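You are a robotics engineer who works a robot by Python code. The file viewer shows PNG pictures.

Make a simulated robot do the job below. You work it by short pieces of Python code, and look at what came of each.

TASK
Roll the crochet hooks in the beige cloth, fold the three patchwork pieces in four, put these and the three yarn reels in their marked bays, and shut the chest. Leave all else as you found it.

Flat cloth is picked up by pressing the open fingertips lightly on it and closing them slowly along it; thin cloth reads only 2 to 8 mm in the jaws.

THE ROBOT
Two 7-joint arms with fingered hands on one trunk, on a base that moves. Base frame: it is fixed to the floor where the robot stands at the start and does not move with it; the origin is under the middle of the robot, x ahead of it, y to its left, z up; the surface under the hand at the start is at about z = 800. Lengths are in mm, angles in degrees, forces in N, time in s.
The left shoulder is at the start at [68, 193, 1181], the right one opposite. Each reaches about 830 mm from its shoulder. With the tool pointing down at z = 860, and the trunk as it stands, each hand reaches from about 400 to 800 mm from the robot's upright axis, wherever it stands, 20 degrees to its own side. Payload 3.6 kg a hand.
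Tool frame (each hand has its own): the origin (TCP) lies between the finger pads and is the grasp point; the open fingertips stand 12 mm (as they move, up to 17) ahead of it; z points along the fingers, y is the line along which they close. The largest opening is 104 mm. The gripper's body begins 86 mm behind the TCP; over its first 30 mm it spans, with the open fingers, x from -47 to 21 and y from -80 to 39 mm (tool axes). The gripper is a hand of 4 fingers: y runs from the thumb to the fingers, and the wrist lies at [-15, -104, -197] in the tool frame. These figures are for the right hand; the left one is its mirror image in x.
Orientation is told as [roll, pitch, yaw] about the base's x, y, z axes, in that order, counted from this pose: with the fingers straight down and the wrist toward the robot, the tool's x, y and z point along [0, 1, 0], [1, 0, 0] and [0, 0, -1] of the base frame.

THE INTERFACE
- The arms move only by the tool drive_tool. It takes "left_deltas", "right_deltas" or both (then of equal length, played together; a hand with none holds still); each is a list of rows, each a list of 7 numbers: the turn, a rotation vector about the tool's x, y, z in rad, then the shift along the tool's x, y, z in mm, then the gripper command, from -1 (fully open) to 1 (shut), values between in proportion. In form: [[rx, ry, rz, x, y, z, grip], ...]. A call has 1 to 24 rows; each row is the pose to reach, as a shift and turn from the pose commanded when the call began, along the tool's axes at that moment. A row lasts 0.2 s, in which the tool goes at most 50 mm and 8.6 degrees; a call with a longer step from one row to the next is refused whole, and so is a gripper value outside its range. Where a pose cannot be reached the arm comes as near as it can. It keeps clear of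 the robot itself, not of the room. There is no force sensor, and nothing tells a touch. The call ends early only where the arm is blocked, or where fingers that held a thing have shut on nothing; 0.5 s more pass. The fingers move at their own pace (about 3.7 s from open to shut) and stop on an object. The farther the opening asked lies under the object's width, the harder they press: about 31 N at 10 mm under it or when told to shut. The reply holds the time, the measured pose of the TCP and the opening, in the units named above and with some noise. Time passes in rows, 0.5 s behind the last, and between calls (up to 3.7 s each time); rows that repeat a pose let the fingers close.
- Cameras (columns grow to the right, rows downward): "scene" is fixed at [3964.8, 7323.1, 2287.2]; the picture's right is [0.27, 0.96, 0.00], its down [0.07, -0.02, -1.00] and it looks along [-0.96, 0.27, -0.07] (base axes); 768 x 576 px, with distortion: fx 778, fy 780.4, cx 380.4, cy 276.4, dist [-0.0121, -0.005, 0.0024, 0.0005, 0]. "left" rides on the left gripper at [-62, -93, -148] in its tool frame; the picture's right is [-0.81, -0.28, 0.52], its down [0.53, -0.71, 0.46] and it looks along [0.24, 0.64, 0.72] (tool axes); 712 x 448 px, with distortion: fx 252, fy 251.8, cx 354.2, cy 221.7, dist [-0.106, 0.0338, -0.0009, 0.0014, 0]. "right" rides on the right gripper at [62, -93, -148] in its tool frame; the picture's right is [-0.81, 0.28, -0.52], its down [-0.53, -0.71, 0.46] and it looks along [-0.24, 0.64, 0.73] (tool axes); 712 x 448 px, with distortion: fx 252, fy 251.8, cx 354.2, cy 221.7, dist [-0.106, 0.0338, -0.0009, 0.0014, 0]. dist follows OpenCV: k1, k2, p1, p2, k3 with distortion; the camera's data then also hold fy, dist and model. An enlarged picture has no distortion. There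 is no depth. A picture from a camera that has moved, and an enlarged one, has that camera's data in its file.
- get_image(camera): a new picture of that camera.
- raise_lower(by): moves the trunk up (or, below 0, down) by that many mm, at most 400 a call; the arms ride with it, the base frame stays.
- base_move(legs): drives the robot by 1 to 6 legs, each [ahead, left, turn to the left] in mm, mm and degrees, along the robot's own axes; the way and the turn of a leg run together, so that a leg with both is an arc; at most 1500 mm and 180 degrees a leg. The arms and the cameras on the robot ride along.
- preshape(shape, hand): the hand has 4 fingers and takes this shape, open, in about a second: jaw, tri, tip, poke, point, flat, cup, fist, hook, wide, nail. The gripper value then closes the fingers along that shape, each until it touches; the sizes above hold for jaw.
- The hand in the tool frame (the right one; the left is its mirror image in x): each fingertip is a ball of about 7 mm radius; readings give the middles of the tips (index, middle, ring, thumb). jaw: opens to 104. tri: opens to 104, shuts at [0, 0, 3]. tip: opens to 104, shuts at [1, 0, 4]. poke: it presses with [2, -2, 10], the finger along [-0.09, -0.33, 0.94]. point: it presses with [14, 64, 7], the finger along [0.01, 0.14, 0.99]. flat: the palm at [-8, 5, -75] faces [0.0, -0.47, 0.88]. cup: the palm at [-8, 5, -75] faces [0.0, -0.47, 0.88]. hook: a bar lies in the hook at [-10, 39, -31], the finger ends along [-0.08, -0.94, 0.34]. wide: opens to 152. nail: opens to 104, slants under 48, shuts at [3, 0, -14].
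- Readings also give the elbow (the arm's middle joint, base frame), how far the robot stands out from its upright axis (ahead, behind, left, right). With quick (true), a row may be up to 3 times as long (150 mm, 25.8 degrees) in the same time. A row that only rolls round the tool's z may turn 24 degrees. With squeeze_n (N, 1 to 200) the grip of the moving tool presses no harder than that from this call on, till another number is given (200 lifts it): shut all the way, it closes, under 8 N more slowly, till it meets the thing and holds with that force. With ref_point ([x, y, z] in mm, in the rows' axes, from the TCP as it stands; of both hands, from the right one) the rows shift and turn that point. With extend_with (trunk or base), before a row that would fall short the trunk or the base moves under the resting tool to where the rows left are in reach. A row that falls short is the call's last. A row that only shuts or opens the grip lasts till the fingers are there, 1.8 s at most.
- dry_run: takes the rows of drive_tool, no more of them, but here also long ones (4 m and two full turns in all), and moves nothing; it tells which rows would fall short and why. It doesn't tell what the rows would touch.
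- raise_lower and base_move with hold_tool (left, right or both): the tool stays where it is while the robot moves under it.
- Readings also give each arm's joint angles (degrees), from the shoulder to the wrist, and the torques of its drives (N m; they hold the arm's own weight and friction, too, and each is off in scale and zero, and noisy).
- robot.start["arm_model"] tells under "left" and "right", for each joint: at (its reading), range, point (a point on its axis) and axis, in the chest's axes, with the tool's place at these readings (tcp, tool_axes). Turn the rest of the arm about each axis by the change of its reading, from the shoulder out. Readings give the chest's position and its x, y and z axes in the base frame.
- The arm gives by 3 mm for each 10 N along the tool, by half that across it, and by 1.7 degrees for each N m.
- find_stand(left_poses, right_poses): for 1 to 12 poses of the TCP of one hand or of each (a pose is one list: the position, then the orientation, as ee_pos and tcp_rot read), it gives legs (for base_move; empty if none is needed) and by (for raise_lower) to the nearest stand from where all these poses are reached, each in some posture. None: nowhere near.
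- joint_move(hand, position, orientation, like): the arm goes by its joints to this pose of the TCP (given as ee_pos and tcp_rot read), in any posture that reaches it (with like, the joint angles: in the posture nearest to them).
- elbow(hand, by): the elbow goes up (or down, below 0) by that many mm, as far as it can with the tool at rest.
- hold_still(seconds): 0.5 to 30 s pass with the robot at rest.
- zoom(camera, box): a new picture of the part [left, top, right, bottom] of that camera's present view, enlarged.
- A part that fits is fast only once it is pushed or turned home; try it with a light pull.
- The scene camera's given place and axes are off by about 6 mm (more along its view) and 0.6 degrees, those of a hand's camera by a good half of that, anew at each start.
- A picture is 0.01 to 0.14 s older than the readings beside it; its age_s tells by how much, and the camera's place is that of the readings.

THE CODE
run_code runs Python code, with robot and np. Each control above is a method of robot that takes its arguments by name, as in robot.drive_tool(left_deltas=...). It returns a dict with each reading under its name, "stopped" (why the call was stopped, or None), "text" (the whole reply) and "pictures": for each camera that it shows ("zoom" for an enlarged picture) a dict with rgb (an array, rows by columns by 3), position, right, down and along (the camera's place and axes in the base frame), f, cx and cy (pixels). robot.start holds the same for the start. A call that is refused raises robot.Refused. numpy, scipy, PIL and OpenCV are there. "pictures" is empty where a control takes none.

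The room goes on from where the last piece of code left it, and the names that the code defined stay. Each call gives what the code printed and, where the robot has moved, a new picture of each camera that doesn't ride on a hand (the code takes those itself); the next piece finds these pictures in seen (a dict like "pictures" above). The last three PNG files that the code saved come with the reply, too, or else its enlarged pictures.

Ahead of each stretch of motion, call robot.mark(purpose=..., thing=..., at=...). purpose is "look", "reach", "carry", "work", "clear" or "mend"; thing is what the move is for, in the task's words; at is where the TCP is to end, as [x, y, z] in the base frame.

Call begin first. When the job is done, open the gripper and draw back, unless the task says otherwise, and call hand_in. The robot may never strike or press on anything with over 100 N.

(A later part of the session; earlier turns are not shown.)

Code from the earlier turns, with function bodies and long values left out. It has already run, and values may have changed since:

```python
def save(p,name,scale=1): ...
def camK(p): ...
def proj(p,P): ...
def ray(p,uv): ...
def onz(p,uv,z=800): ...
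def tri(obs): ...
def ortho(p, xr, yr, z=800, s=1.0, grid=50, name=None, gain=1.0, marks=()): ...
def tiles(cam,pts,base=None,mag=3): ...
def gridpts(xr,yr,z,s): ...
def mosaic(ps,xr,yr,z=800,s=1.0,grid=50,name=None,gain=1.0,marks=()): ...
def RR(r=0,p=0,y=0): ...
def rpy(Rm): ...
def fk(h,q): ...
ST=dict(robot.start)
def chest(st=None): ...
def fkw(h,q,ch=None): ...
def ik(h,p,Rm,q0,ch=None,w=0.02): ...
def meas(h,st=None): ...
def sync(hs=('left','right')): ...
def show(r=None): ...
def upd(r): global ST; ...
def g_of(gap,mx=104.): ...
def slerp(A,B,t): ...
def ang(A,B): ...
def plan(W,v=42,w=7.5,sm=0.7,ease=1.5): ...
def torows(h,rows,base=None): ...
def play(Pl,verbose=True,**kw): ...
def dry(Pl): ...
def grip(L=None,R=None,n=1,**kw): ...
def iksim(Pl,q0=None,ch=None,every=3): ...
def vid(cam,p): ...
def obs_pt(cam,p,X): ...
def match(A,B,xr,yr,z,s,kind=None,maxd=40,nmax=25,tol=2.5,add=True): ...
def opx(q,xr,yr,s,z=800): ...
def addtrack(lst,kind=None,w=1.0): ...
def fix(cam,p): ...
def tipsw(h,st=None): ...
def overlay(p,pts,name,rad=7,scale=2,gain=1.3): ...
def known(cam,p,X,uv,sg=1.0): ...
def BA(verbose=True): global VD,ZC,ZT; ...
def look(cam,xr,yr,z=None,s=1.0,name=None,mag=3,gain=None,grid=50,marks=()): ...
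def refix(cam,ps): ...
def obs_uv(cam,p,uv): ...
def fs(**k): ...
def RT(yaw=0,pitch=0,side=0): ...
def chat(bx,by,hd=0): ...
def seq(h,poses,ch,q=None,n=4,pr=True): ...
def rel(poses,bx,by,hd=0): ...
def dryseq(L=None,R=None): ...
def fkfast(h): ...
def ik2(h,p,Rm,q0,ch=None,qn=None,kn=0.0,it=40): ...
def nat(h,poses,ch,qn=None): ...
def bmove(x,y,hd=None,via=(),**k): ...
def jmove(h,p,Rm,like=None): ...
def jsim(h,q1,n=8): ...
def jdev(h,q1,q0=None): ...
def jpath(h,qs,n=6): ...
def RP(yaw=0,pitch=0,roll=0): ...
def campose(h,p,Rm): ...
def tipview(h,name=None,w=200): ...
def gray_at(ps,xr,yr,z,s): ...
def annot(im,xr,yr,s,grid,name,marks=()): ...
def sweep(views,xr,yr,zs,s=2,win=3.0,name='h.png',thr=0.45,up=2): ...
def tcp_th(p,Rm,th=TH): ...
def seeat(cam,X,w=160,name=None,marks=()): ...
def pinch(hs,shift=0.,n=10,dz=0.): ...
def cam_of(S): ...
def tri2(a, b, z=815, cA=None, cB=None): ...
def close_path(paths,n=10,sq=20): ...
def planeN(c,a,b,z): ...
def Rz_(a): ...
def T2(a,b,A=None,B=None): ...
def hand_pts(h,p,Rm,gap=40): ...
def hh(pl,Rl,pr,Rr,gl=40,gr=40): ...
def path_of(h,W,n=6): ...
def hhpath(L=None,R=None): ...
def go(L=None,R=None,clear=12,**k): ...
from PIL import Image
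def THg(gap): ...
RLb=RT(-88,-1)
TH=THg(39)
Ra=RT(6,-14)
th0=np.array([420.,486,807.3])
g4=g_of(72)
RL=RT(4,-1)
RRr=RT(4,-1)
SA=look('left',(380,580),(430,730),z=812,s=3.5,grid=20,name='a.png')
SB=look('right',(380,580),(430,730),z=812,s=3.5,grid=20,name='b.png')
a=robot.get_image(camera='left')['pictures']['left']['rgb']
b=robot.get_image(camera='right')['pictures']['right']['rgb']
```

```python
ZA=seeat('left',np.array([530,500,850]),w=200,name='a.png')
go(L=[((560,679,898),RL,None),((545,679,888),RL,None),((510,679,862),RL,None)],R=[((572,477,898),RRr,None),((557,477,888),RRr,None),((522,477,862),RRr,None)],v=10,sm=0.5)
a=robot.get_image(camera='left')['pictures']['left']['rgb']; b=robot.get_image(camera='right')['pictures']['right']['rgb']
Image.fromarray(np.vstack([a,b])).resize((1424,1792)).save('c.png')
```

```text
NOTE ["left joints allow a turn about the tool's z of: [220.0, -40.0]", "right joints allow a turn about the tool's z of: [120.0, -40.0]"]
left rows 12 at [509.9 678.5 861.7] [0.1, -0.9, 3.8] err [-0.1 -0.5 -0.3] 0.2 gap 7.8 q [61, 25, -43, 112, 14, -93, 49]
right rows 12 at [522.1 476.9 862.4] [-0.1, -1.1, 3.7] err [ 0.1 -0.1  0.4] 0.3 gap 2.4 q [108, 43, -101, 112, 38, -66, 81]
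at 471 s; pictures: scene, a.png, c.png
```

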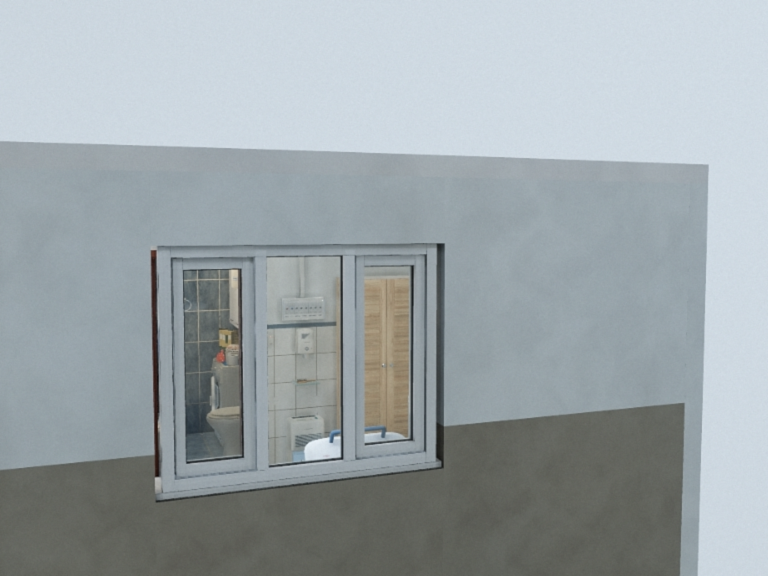

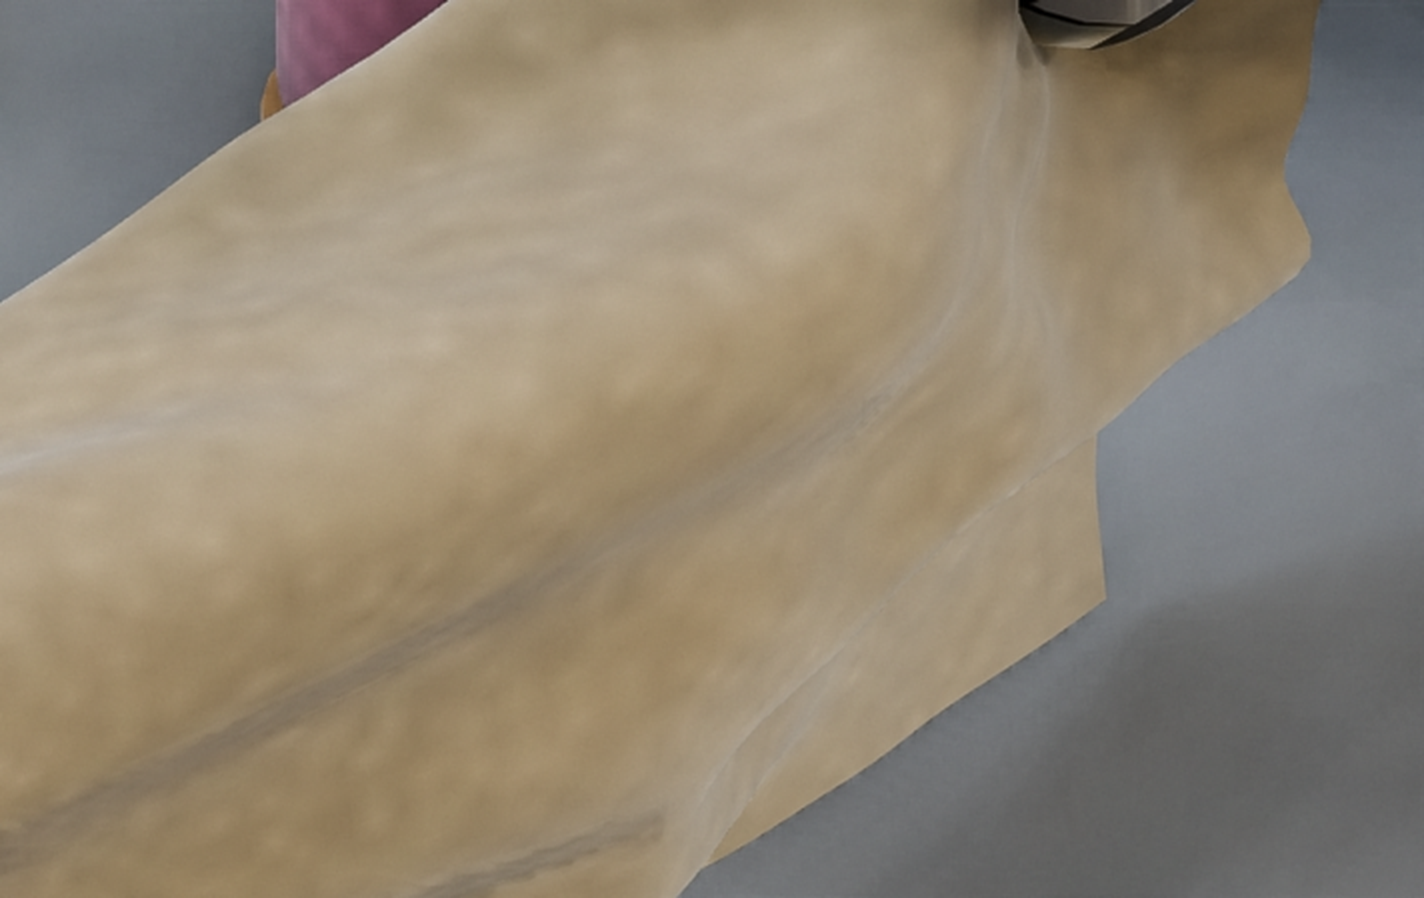

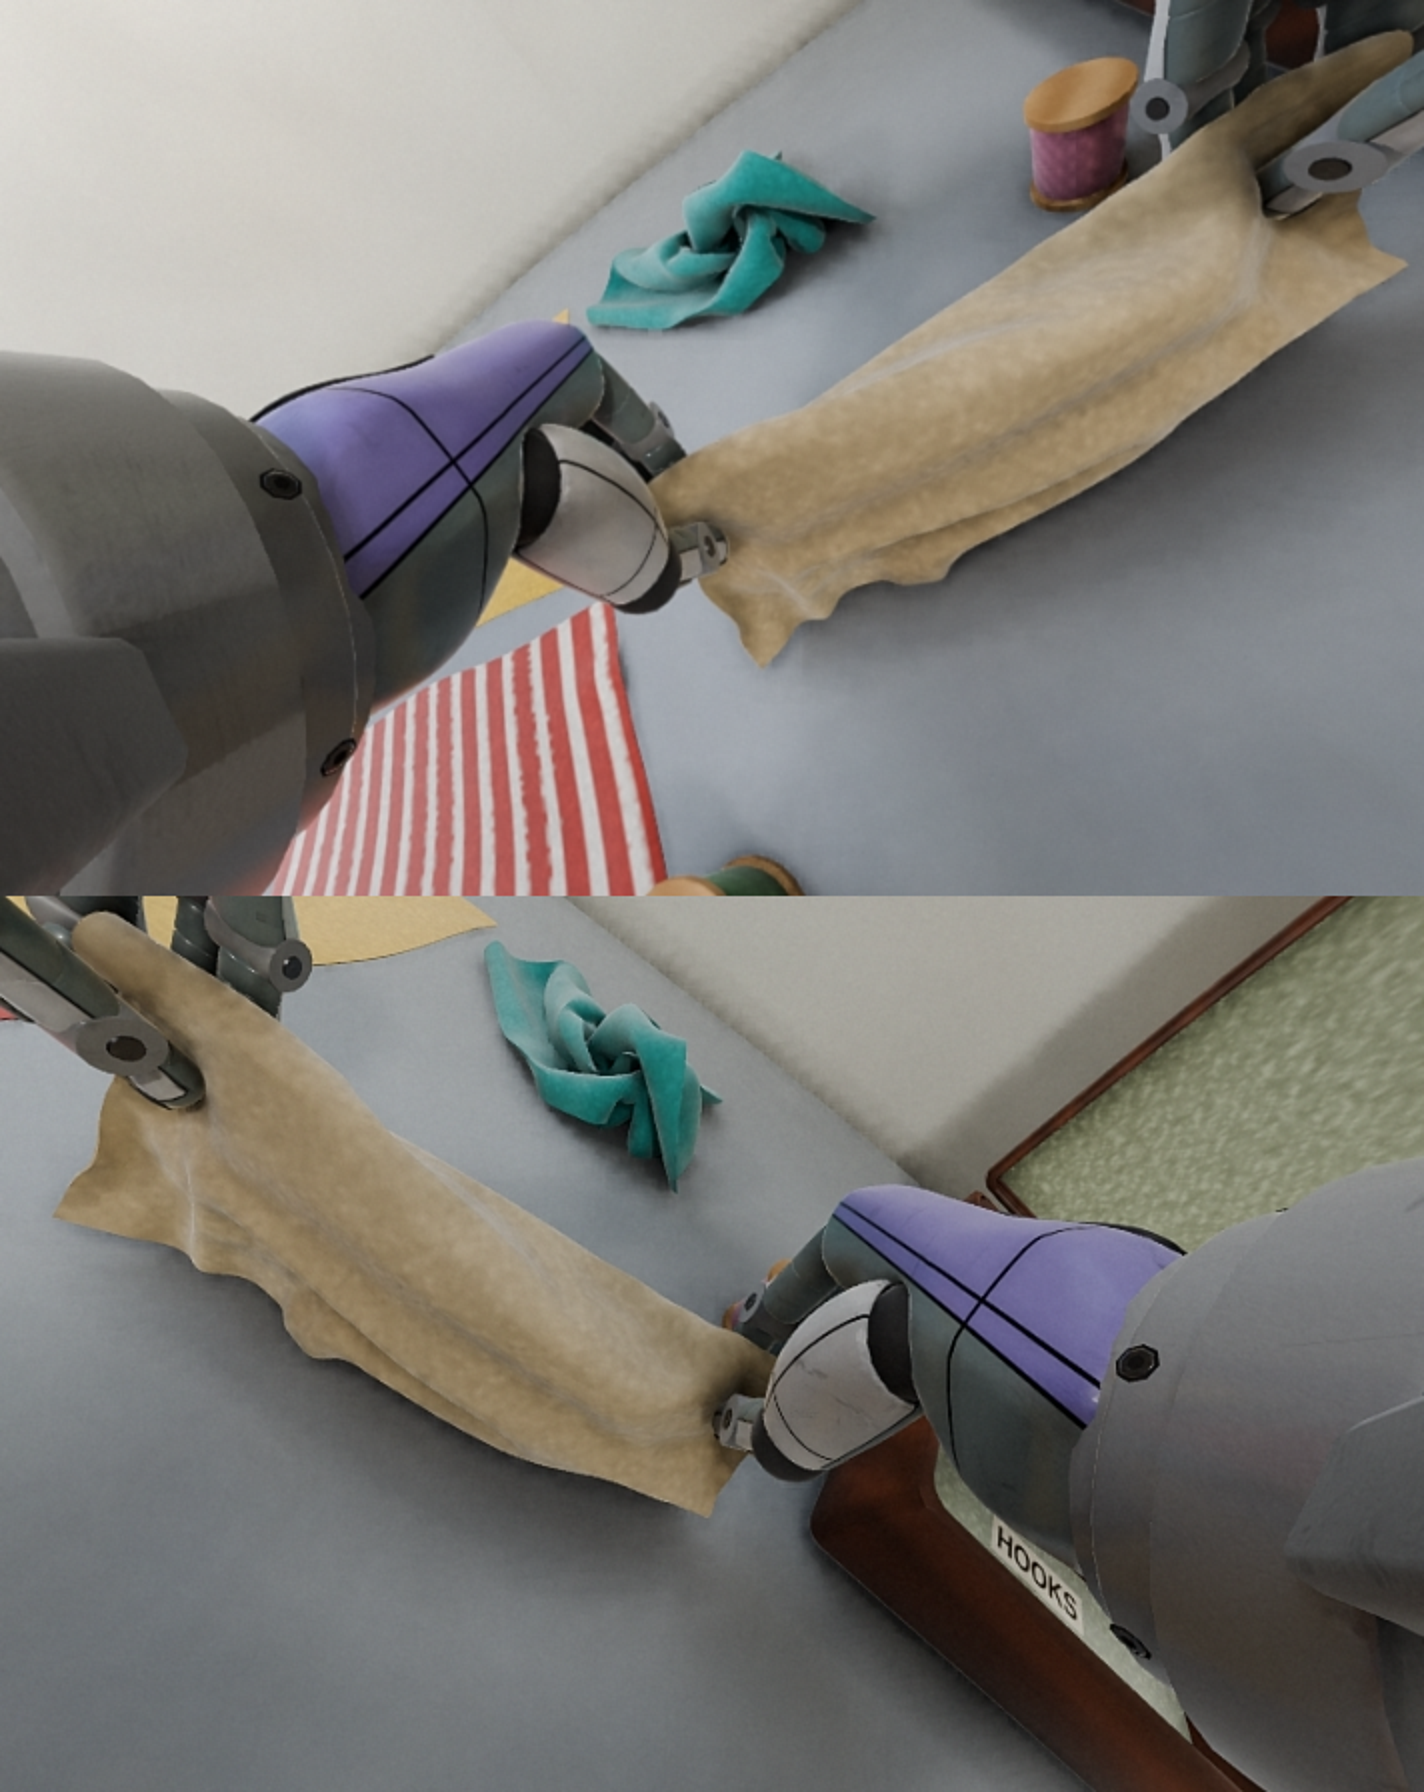

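```python
SA=look('left',(430,590),(430,730),z=820,s=3.5,grid=20,name='a.png')
SB=look('right',(430,590),(430,730),z=820,s=3.5,grid=20,name='b.png')
H=sweep([SA,SB],(440,570),(440,720),np.arange(796,890,1.0),s=2,win=2.5)
for y in (520,550,580,610,640):
    print(y,[ (x,round(H(x,y))) for x in range(470,545,5) if not np.isnan(H(x,y))])
```

```text
520 [(470, 805), (475, 803), (480, 801), (485, 813), (490, 809), (495, 809), (500, 850), (505, 872), (510, 873), (515, 873), (520, 872), (525, 871), (530, 870), (535, 872), (540, 875)]
550 [(470, 803), (475, 800), (480, 818), (485, 810), (490, 808), (495, 863), (500, 849), (505, 875), (510, 877), (515, 876), (520, 875), (525, 873), (530, 872), (535, 871), (540, 873)]
580 [(470, 798), (475, 831), (480, 820), (485, 813), (490, 813), (495, 797), (500, 867), (505, 877), (510, 879), (515, 881), (520, 882), (525, 878), (530, 869), (535, 869), (540, 873)]
610 [(470, 832), (475, 803), (480, 801), (485, 800), (490, 801), (495, 845), (500, 848), (505, 871), (510, 880), (515, 884), (520, 810), (525, 807), (530, 873), (535, 871), (540, 870)]
640 [(470, 796), (475, 886), (480, 801), (485, 812), (490, 799), (495, 796), (500, 796), (505, 871), (510, 878), (515, 887), (520, 888), (525, 814), (530, 798), (535, 796), (540, 799)]
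at 471 s; pictures: a.png, b.png, h.png
```

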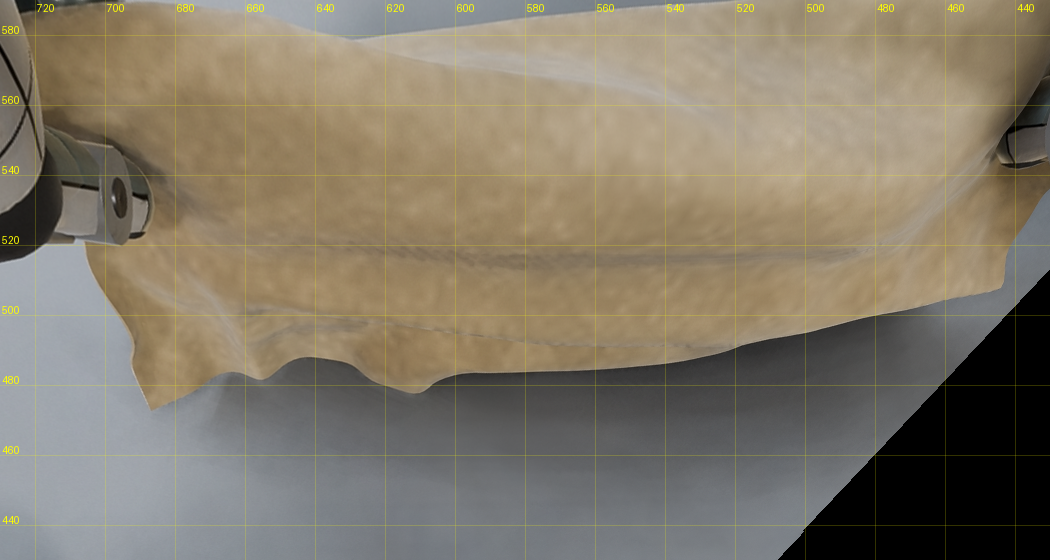

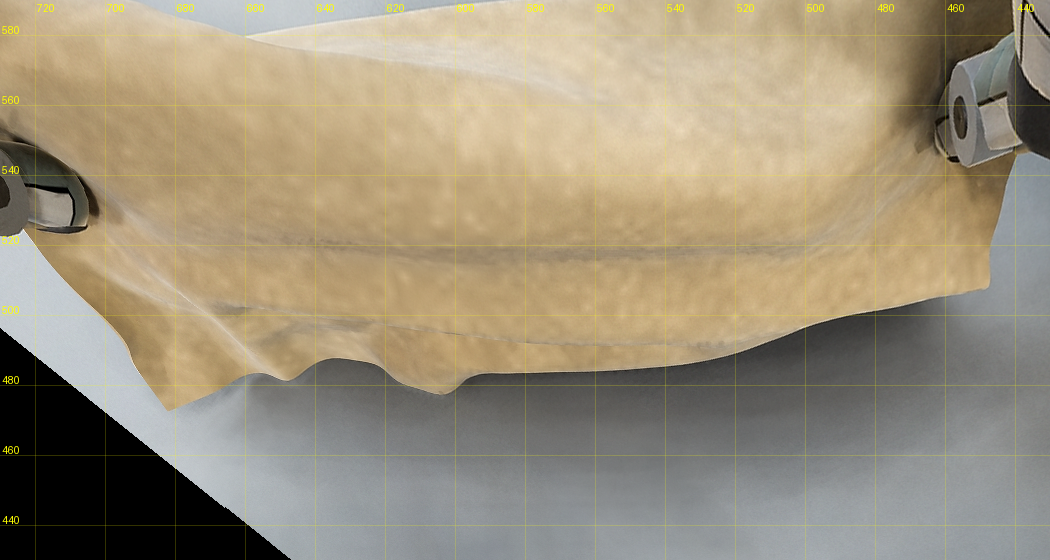

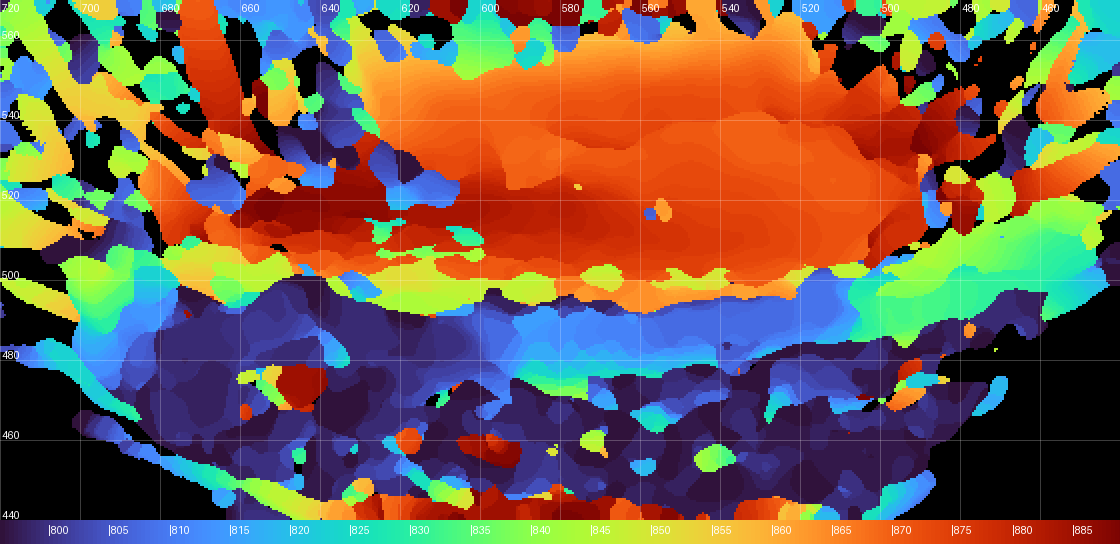

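```python
go(L=[((498,676,848),RL,None),((466,669,837),RL,None)],R=[((510,474,850),RRr,None),((478,467,839),RRr,None)],v=8,sm=0.5)
SA=look('left',(390,550),(420,720),z=812,s=3.5,grid=20,name='a.png')
SB=look('right',(390,550),(420,720),z=812,s=3.5,grid=20,name='b.png')
```

```text
NOTE ["left joints allow a turn about the tool's z of: [230.0, -70.0]", "right joints allow a turn about the tool's z of: [110.0, -50.0]"]
left rows 9 at [465.5 668.9 837.2] [0.1, -0.9, 3.8] err [-0.5 -0.1  0.2] 0.2 gap 7.8 q [55, 26, -46, 119, 9, -94, 54]
right rows 9 at [478.1 467.3 839.5] [-0.1, -1.1, 3.8] err [0.1 0.3 0.5] 0.2 gap 2.4 q [105, 47, -104, 120, 31, -68, 87]
at 473 s; pictures: scene, a.png, b.png
```

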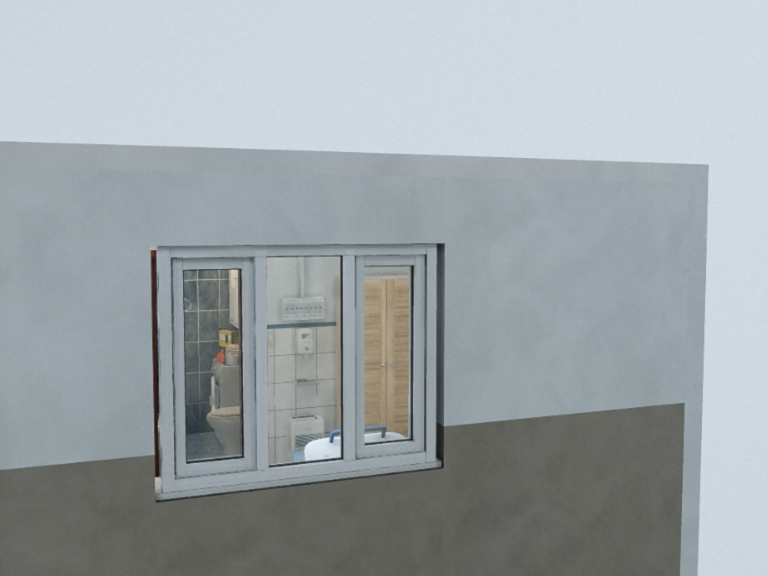

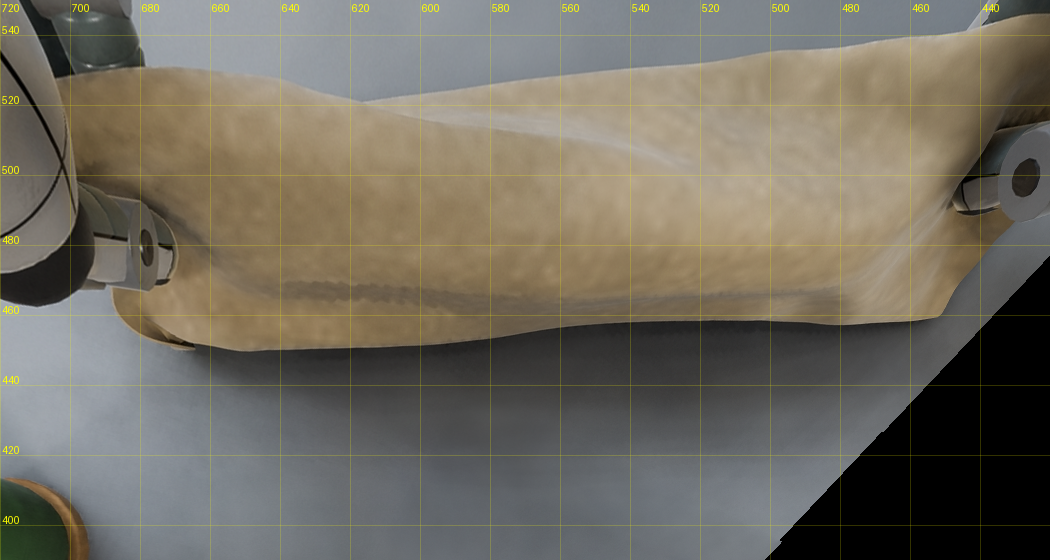

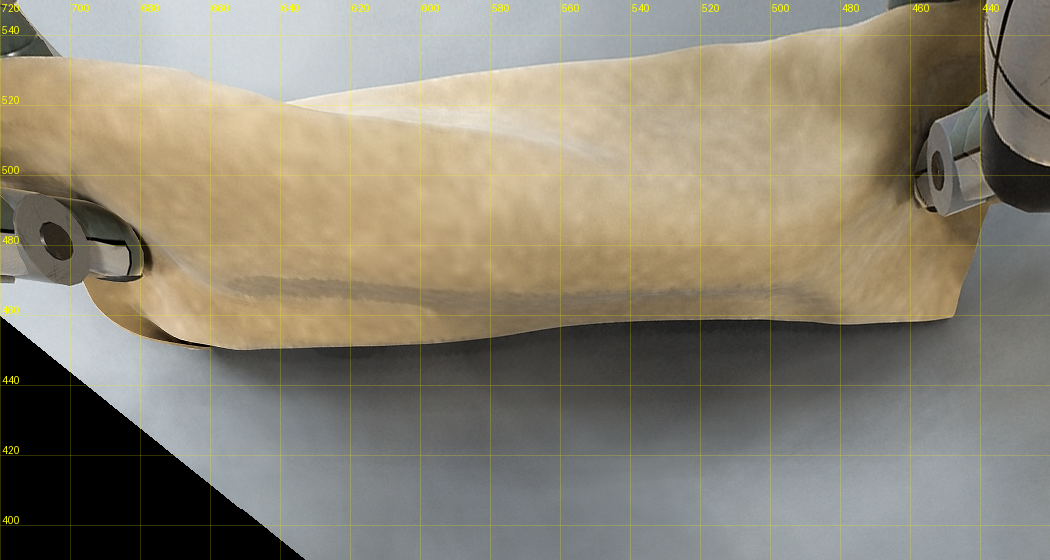

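```python
go(L=[((440,663,825),RL,None),((428,660,816),RL,None)],R=[((452,461,826),RRr,None),((440,458,816),RRr,None)],v=8,sm=0.5)
robot.mark(purpose='clear',thing='roll of crochet hooks',at=[430,662,890])
g5=g_of(44)
grip(L=g5,R=g5)
go(L=[((430,664,850),RL,None),((440,672,895),RT(4,8),None)],R=[((442,454,850),RRr,None),((455,452,895),RT(4,8),None)],v=16)
SA=look('left',(370,530),(410,710),z=820,s=3.5,grid=20,name='a.png')
SB=look('right',(370,530),(410,710),z=820,s=3.5,grid=20,name='b.png')
H=sweep([SA,SB],(380,520),(420,700),np.arange(796,860,1.0),s=2,win=2.5)
```

```text
NOTE ["left joints allow a turn about the tool's z of: [250.0, -70.0]", "right joints allow a turn about the tool's z of: [100.0, -60.0]"]
left rows 8 at [428.  659.8 816.2] [0.1, -1.0, 3.8] err [ 0.  -0.2  0.2] 0.2 gap 7.8 q [50, 27, -49, 123, 4, -94, 57]
right rows 8 at [439.7 457.8 815.9] [-0.1, -1.1, 3.8] err [-0.3 -0.2 -0.1] 0.2 gap 2.4 q [100, 50, -106, 125, 23, -70, 91]
NOTE ["left joints allow a turn about the tool's z of: [250.0, -70.0]", "right joints allow a turn about the tool's z of: [100.0, -60.0]"]
left rows 1 at [428.1 660.3 816.2] [0.1, -0.9, 3.8] err [0.1 0.3 0.2] 0.2 gap 43.5 q [50, 27, -49, 123, 4, -94, 57]
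right rows 1 at [440.  457.4 816.1] [-0.1, -1.1, 3.8] err [ 0.  -0.6  0.1] 0.2 gap 44.0 q [100, 50, -106, 125, 23, -70, 91]
NOTE ["left joints allow a turn about the tool's z of: [230.0, -100.0]", "right joints allow a turn about the tool's z of: [110.0, -220.0]"]
left rows 7 at [440.  672.1 895.7] [0.1, 8.1, 3.8] err [0.  0.1 0.7] 0.3 gap 43.5 q [62, 23, -40, 123, 22, -112, 51]
right rows 7 at [454.7 452.1 895.9] [0.1, 7.9, 4.3] err [-0.3  0.1  0.9] 0.3 gap 44.0 q [113, 51, -100, 124, 52, -72, 77]
at 478 s; pictures: scene, a.png, b.png, h.png
```

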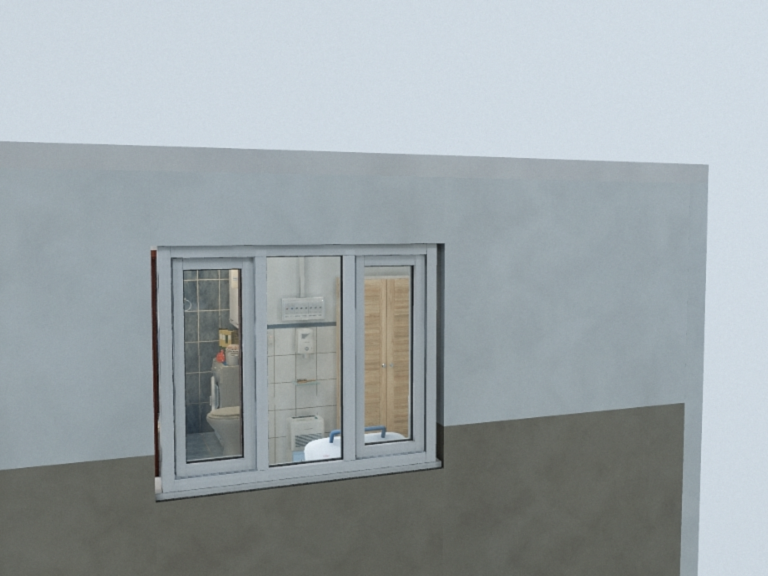

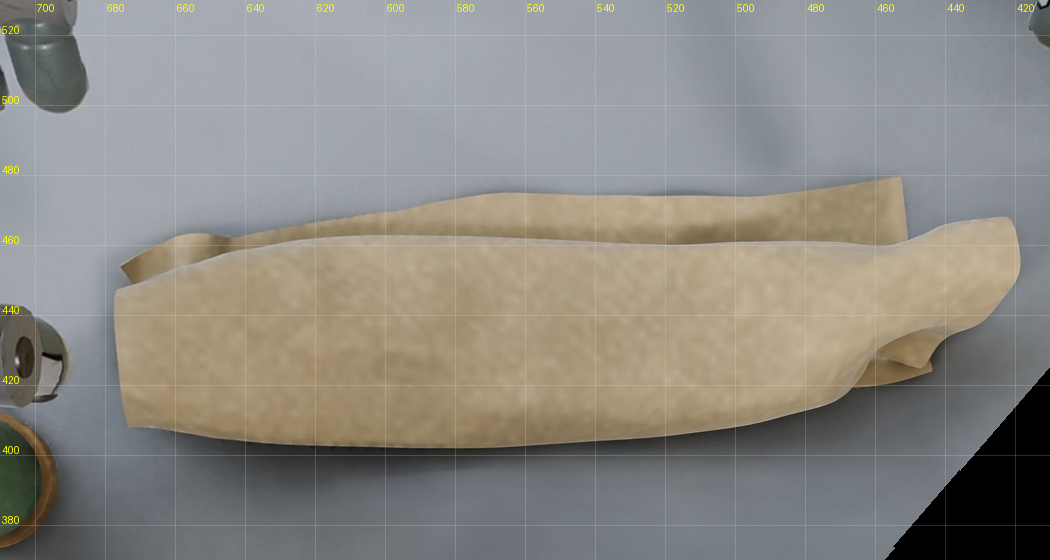

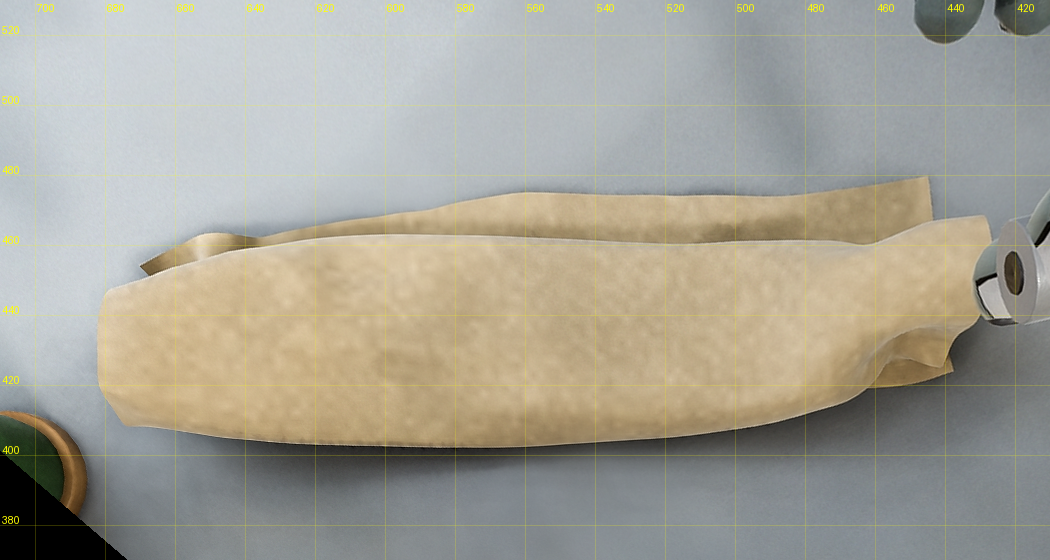

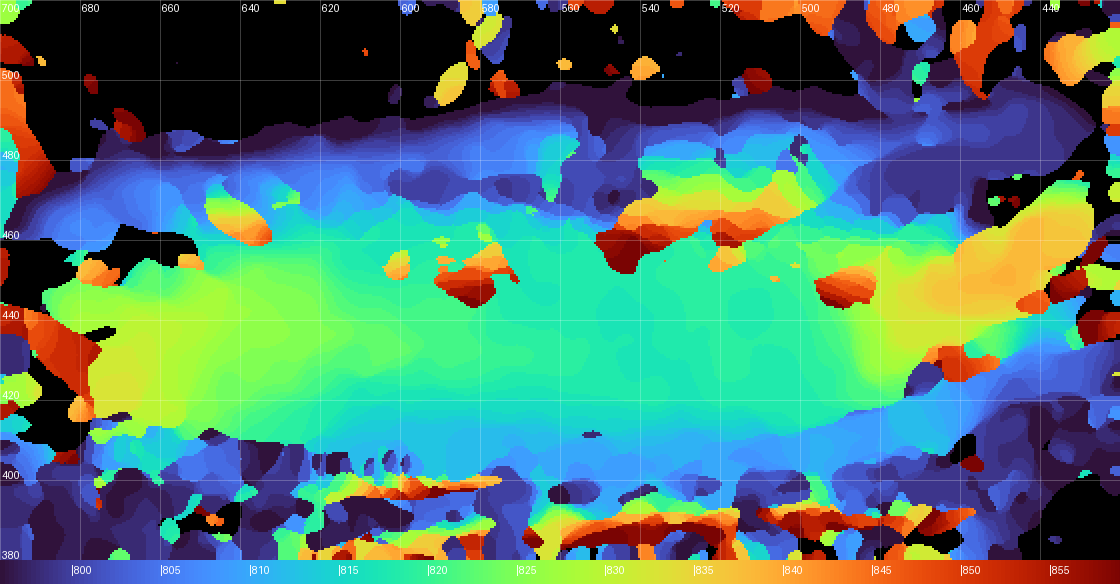

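```python
robot.mark(purpose='reach',thing='striped patchwork piece',at=[380,1060,880])
bmove(-70,900,3.0)
show()
g6=g_of(40)
R3=RT(3,-1)
go(L=[((380,1060,905),RT(3,6),g6)],R=[((396,795,905),RT(3,6),g6)],v=25)
SA=look('left',(200,600),(690,1130),z=801,s=2.4,grid=20,name='a.png')
SB=look('right',(200,600),(690,1130),z=801,s=2.4,grid=20,name='b.png')
```

```text
t 481.6 stopped None base [-75.8, 915.0, 3.4] chest [-22.2, 916.8, 1186.7] bow 27.4
  left [380.0, 1025.9, 895.2] [0.0, 8.1, 6.3] gap 43.5 jaw q [61.6, 23.5, -40.0, 123.4, 21.8, -111.4, 51.4] elb [160.0, 1228.0, 947.0]
  right [404.9, 806.9, 895.8] [0.1, 7.9, 6.8] gap 44.0 jaw q [113.3, 51.4, -99.9, 123.5, 51.9, -71.9, 76.9] elb [238.0, 513.0, 1157.0]
t 481.6 stopped None base [-75.8, 915.0, 3.4] chest [-22.2, 916.8, 1186.7] bow 27.4
  left [380.0, 1025.9, 895.2] [0.0, 8.1, 6.3] gap 43.5 jaw q [61.6, 23.5, -40.0, 123.4, 21.8, -111.4, 51.4] elb [160.0, 1228.0, 947.0]
  right [404.9, 806.9, 895.8] [0.1, 7.9, 6.8] gap 44.0 jaw q [113.3, 51.4, -99.9, 123.5, 51.9, -71.9, 76.9] elb [238.0, 513.0, 1157.0]
NOTE ["left joints allow a turn about the tool's z of: [230.0, -100.0]", "right joints allow a turn about the tool's z of: [100.0, -230.0]"]
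left rows 3 at [ 380.6 1058.7  904.8] [0.3, 6.1, 3.2] err [ 0.6 -1.3 -0.2] 0.4 gap 40.2 q [60, 29, -35, 127, 26, -108, 47]
right rows 3 at [396.1 793.9 904.5] [0.1, 6.0, 3.2] err [ 0.1 -1.1 -0.5] 0.2 gap 40.5 q [114, 54, -99, 128, 49, -75, 82]
at 483 s; pictures: scene, a.png, b.png
```

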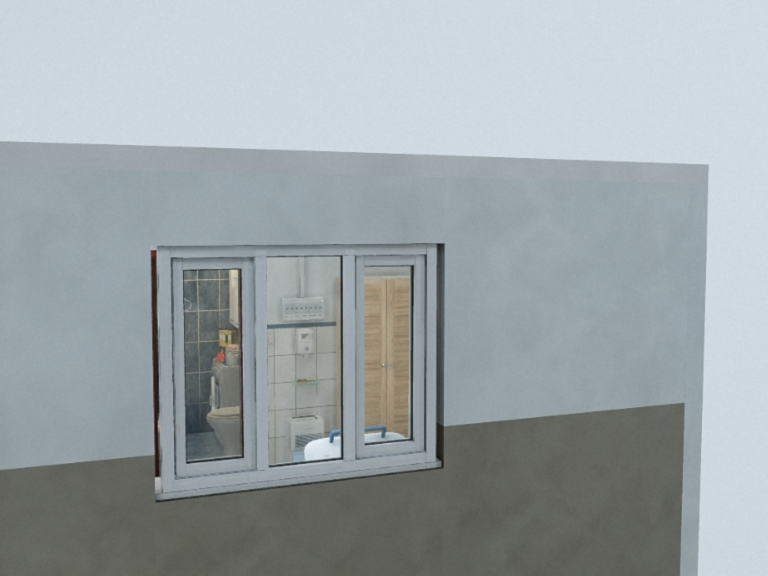

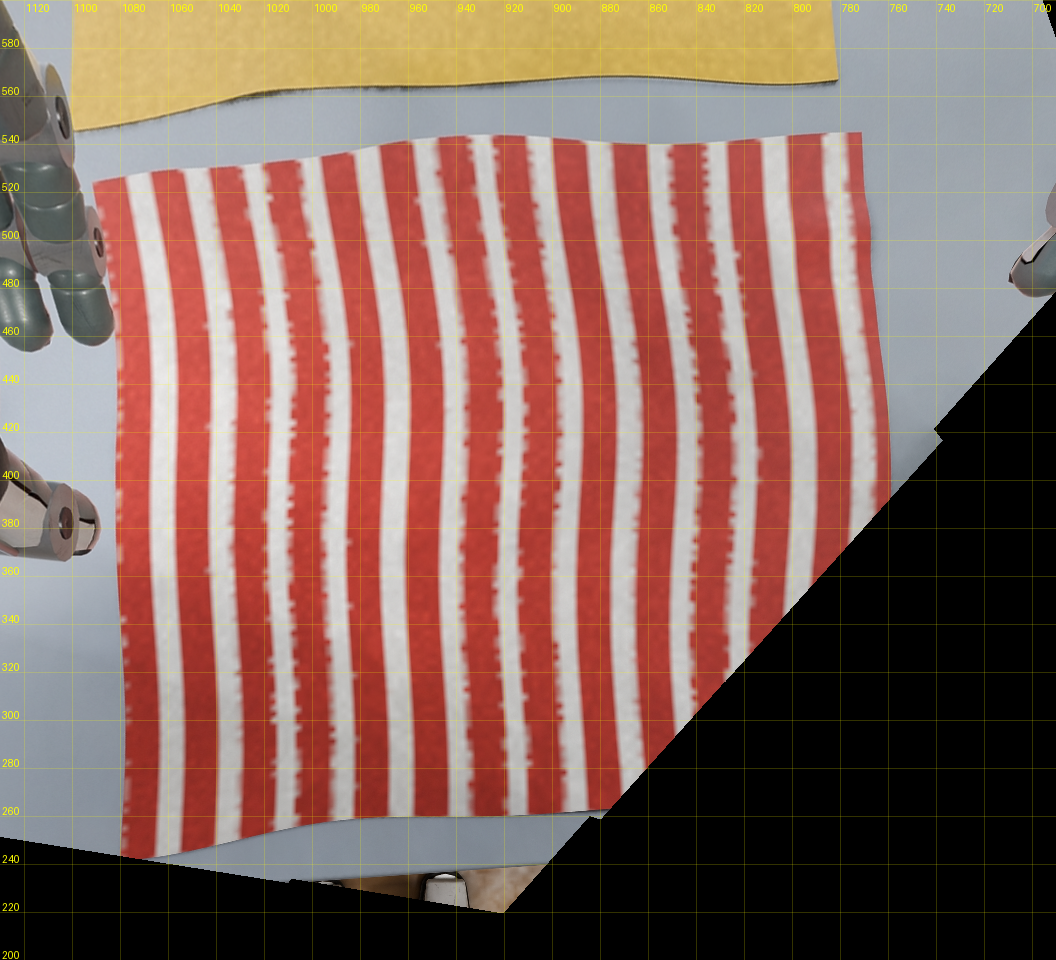

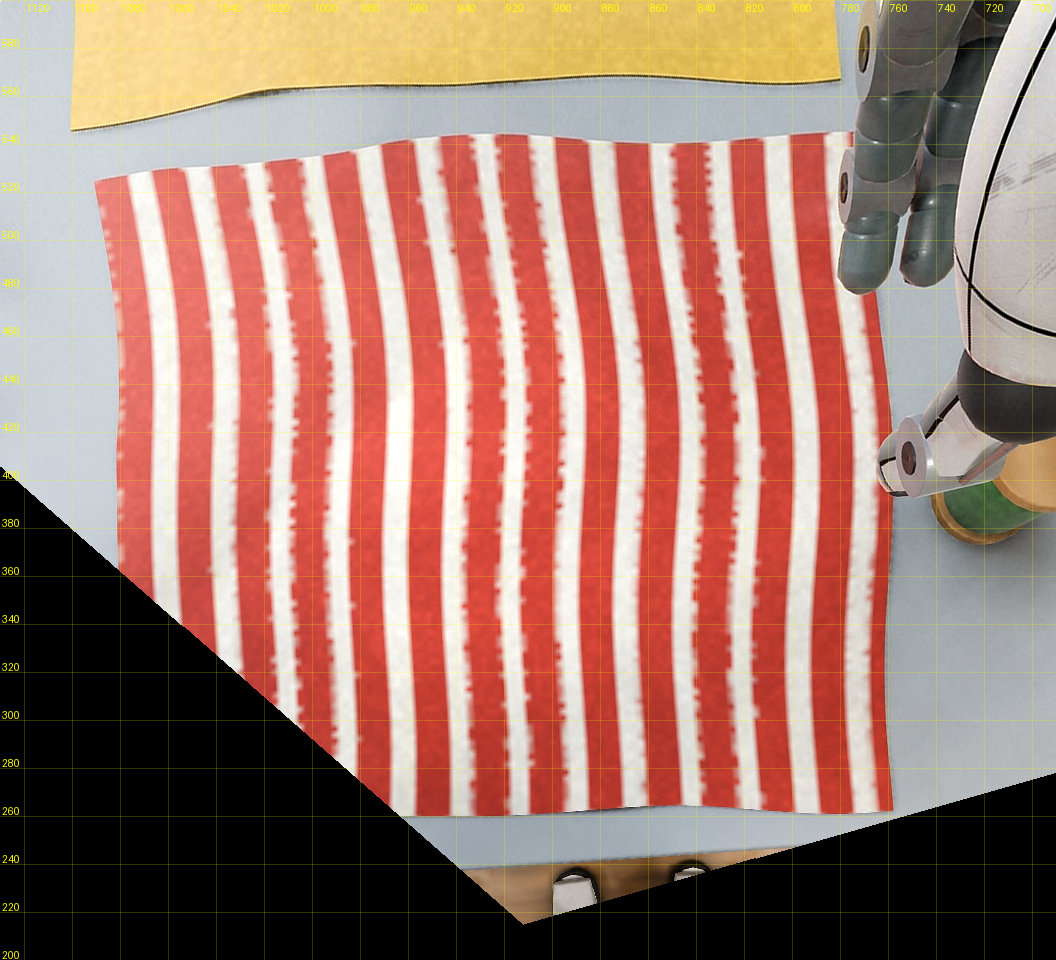

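```python
R3=RT(3.3,-1)
pL=np.array([380.,1060,808.8]); pR=np.array([396.,788,808.8])
go(L=[(pL+[0,0,22],R3,None),(pL,R3,None)],R=[(pR+[0,0,22],R3,None),(pR,R3,None)],v=18)
robot.mark(purpose='work',thing='striped patchwork piece',at=[480,1060,815])
close_path({'left':(None,None),'right':(None,None)},n=10,sq=20)
def both(name='c.png',k=1.5):
    a=robot.get_image(camera='left')['pictures']['left']['rgb']; b=robot.get_image(camera='right')['pictures']['right']['rgb']
    Image.fromarray(np.vstack([a,b])).resize((int(712*k),int(896*k))).save(name)
both()
```

```text
NOTE ["left joints allow a turn about the tool's z of: [240.0, -80.0]", "right joints allow a turn about the tool's z of: [100.0, -50.0]"]
left rows 7 at [ 379.9 1059.   812.2] [-0.1, -0.8, 3.1] err [-0.1 -1.   3.4] 0.3 gap 41.0 q [46, 33, -41, 123, 10, -86, 49]
right rows 7 at [396.4 788.2 812.8] [0.0, -0.9, 3.5] err [0.4 0.2 4. ] 0.2 gap 41.6 q [100, 53, -106, 124, 24, -68, 91]
left [380.3, 1059.3, 811.1] gap 9.7 [[-6.4, 12.0, 2.8], [10.7, 9.4, 2.4], [27.5, 9.1, 0.9], [-2.6, -1.1, -1.0]]
right [396.4, 787.3, 811.6] gap 9.7 [[6.0, 12.1, 3.7], [-10.6, 11.7, 3.3], [-28.0, 7.9, -0.4], [2.2, -2.0, 0.0]]
at 489 s; pictures: scene, c.png
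```

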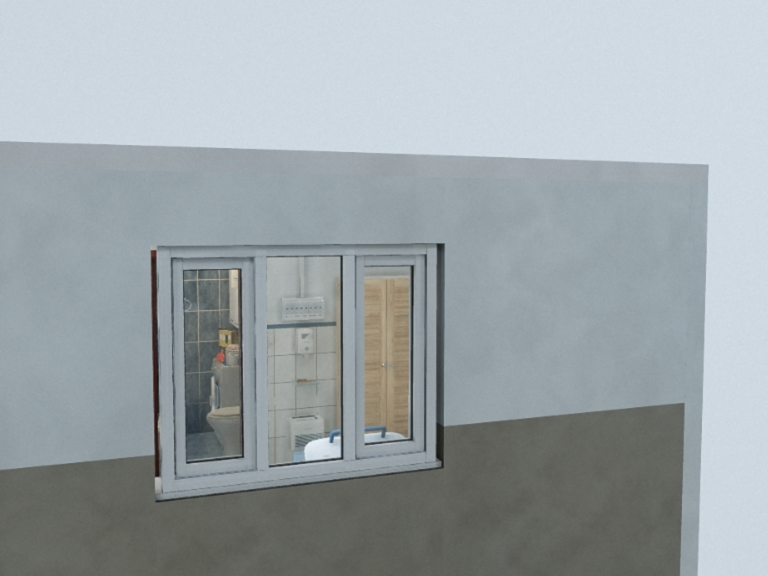

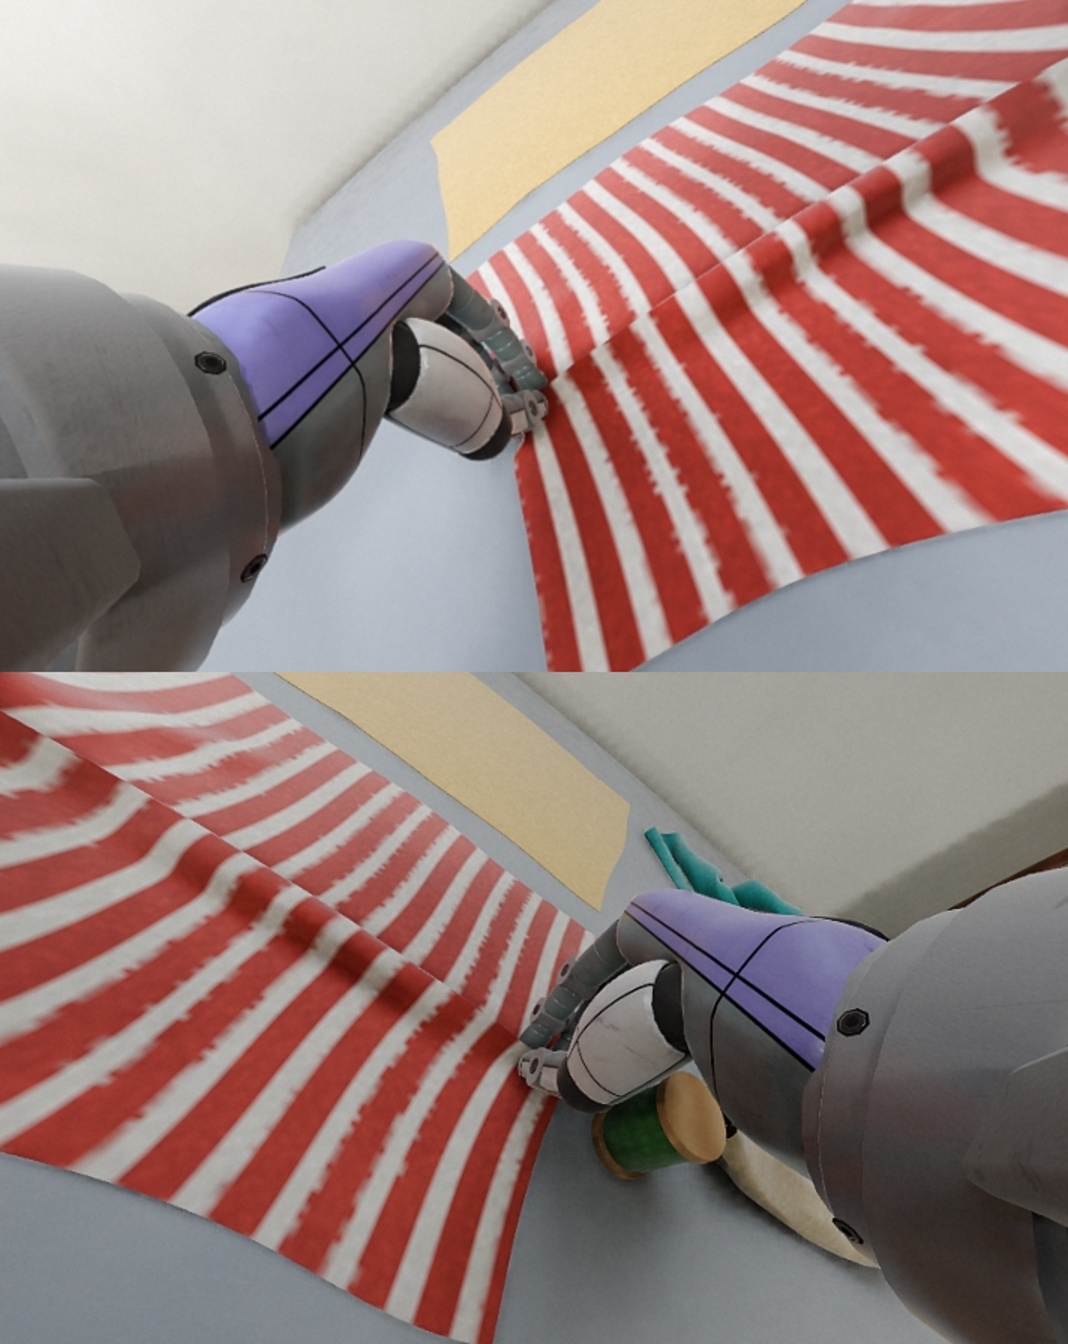

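```python
tipview('left',name='a.png',w=160); tipview('right',name='b.png',w=160)
SA=look('left',(230,560),(740,1100),z=801,s=2.4,grid=20,name='c.png')
```

```text
at 489 s; pictures: a.png, b.png, c.png
```

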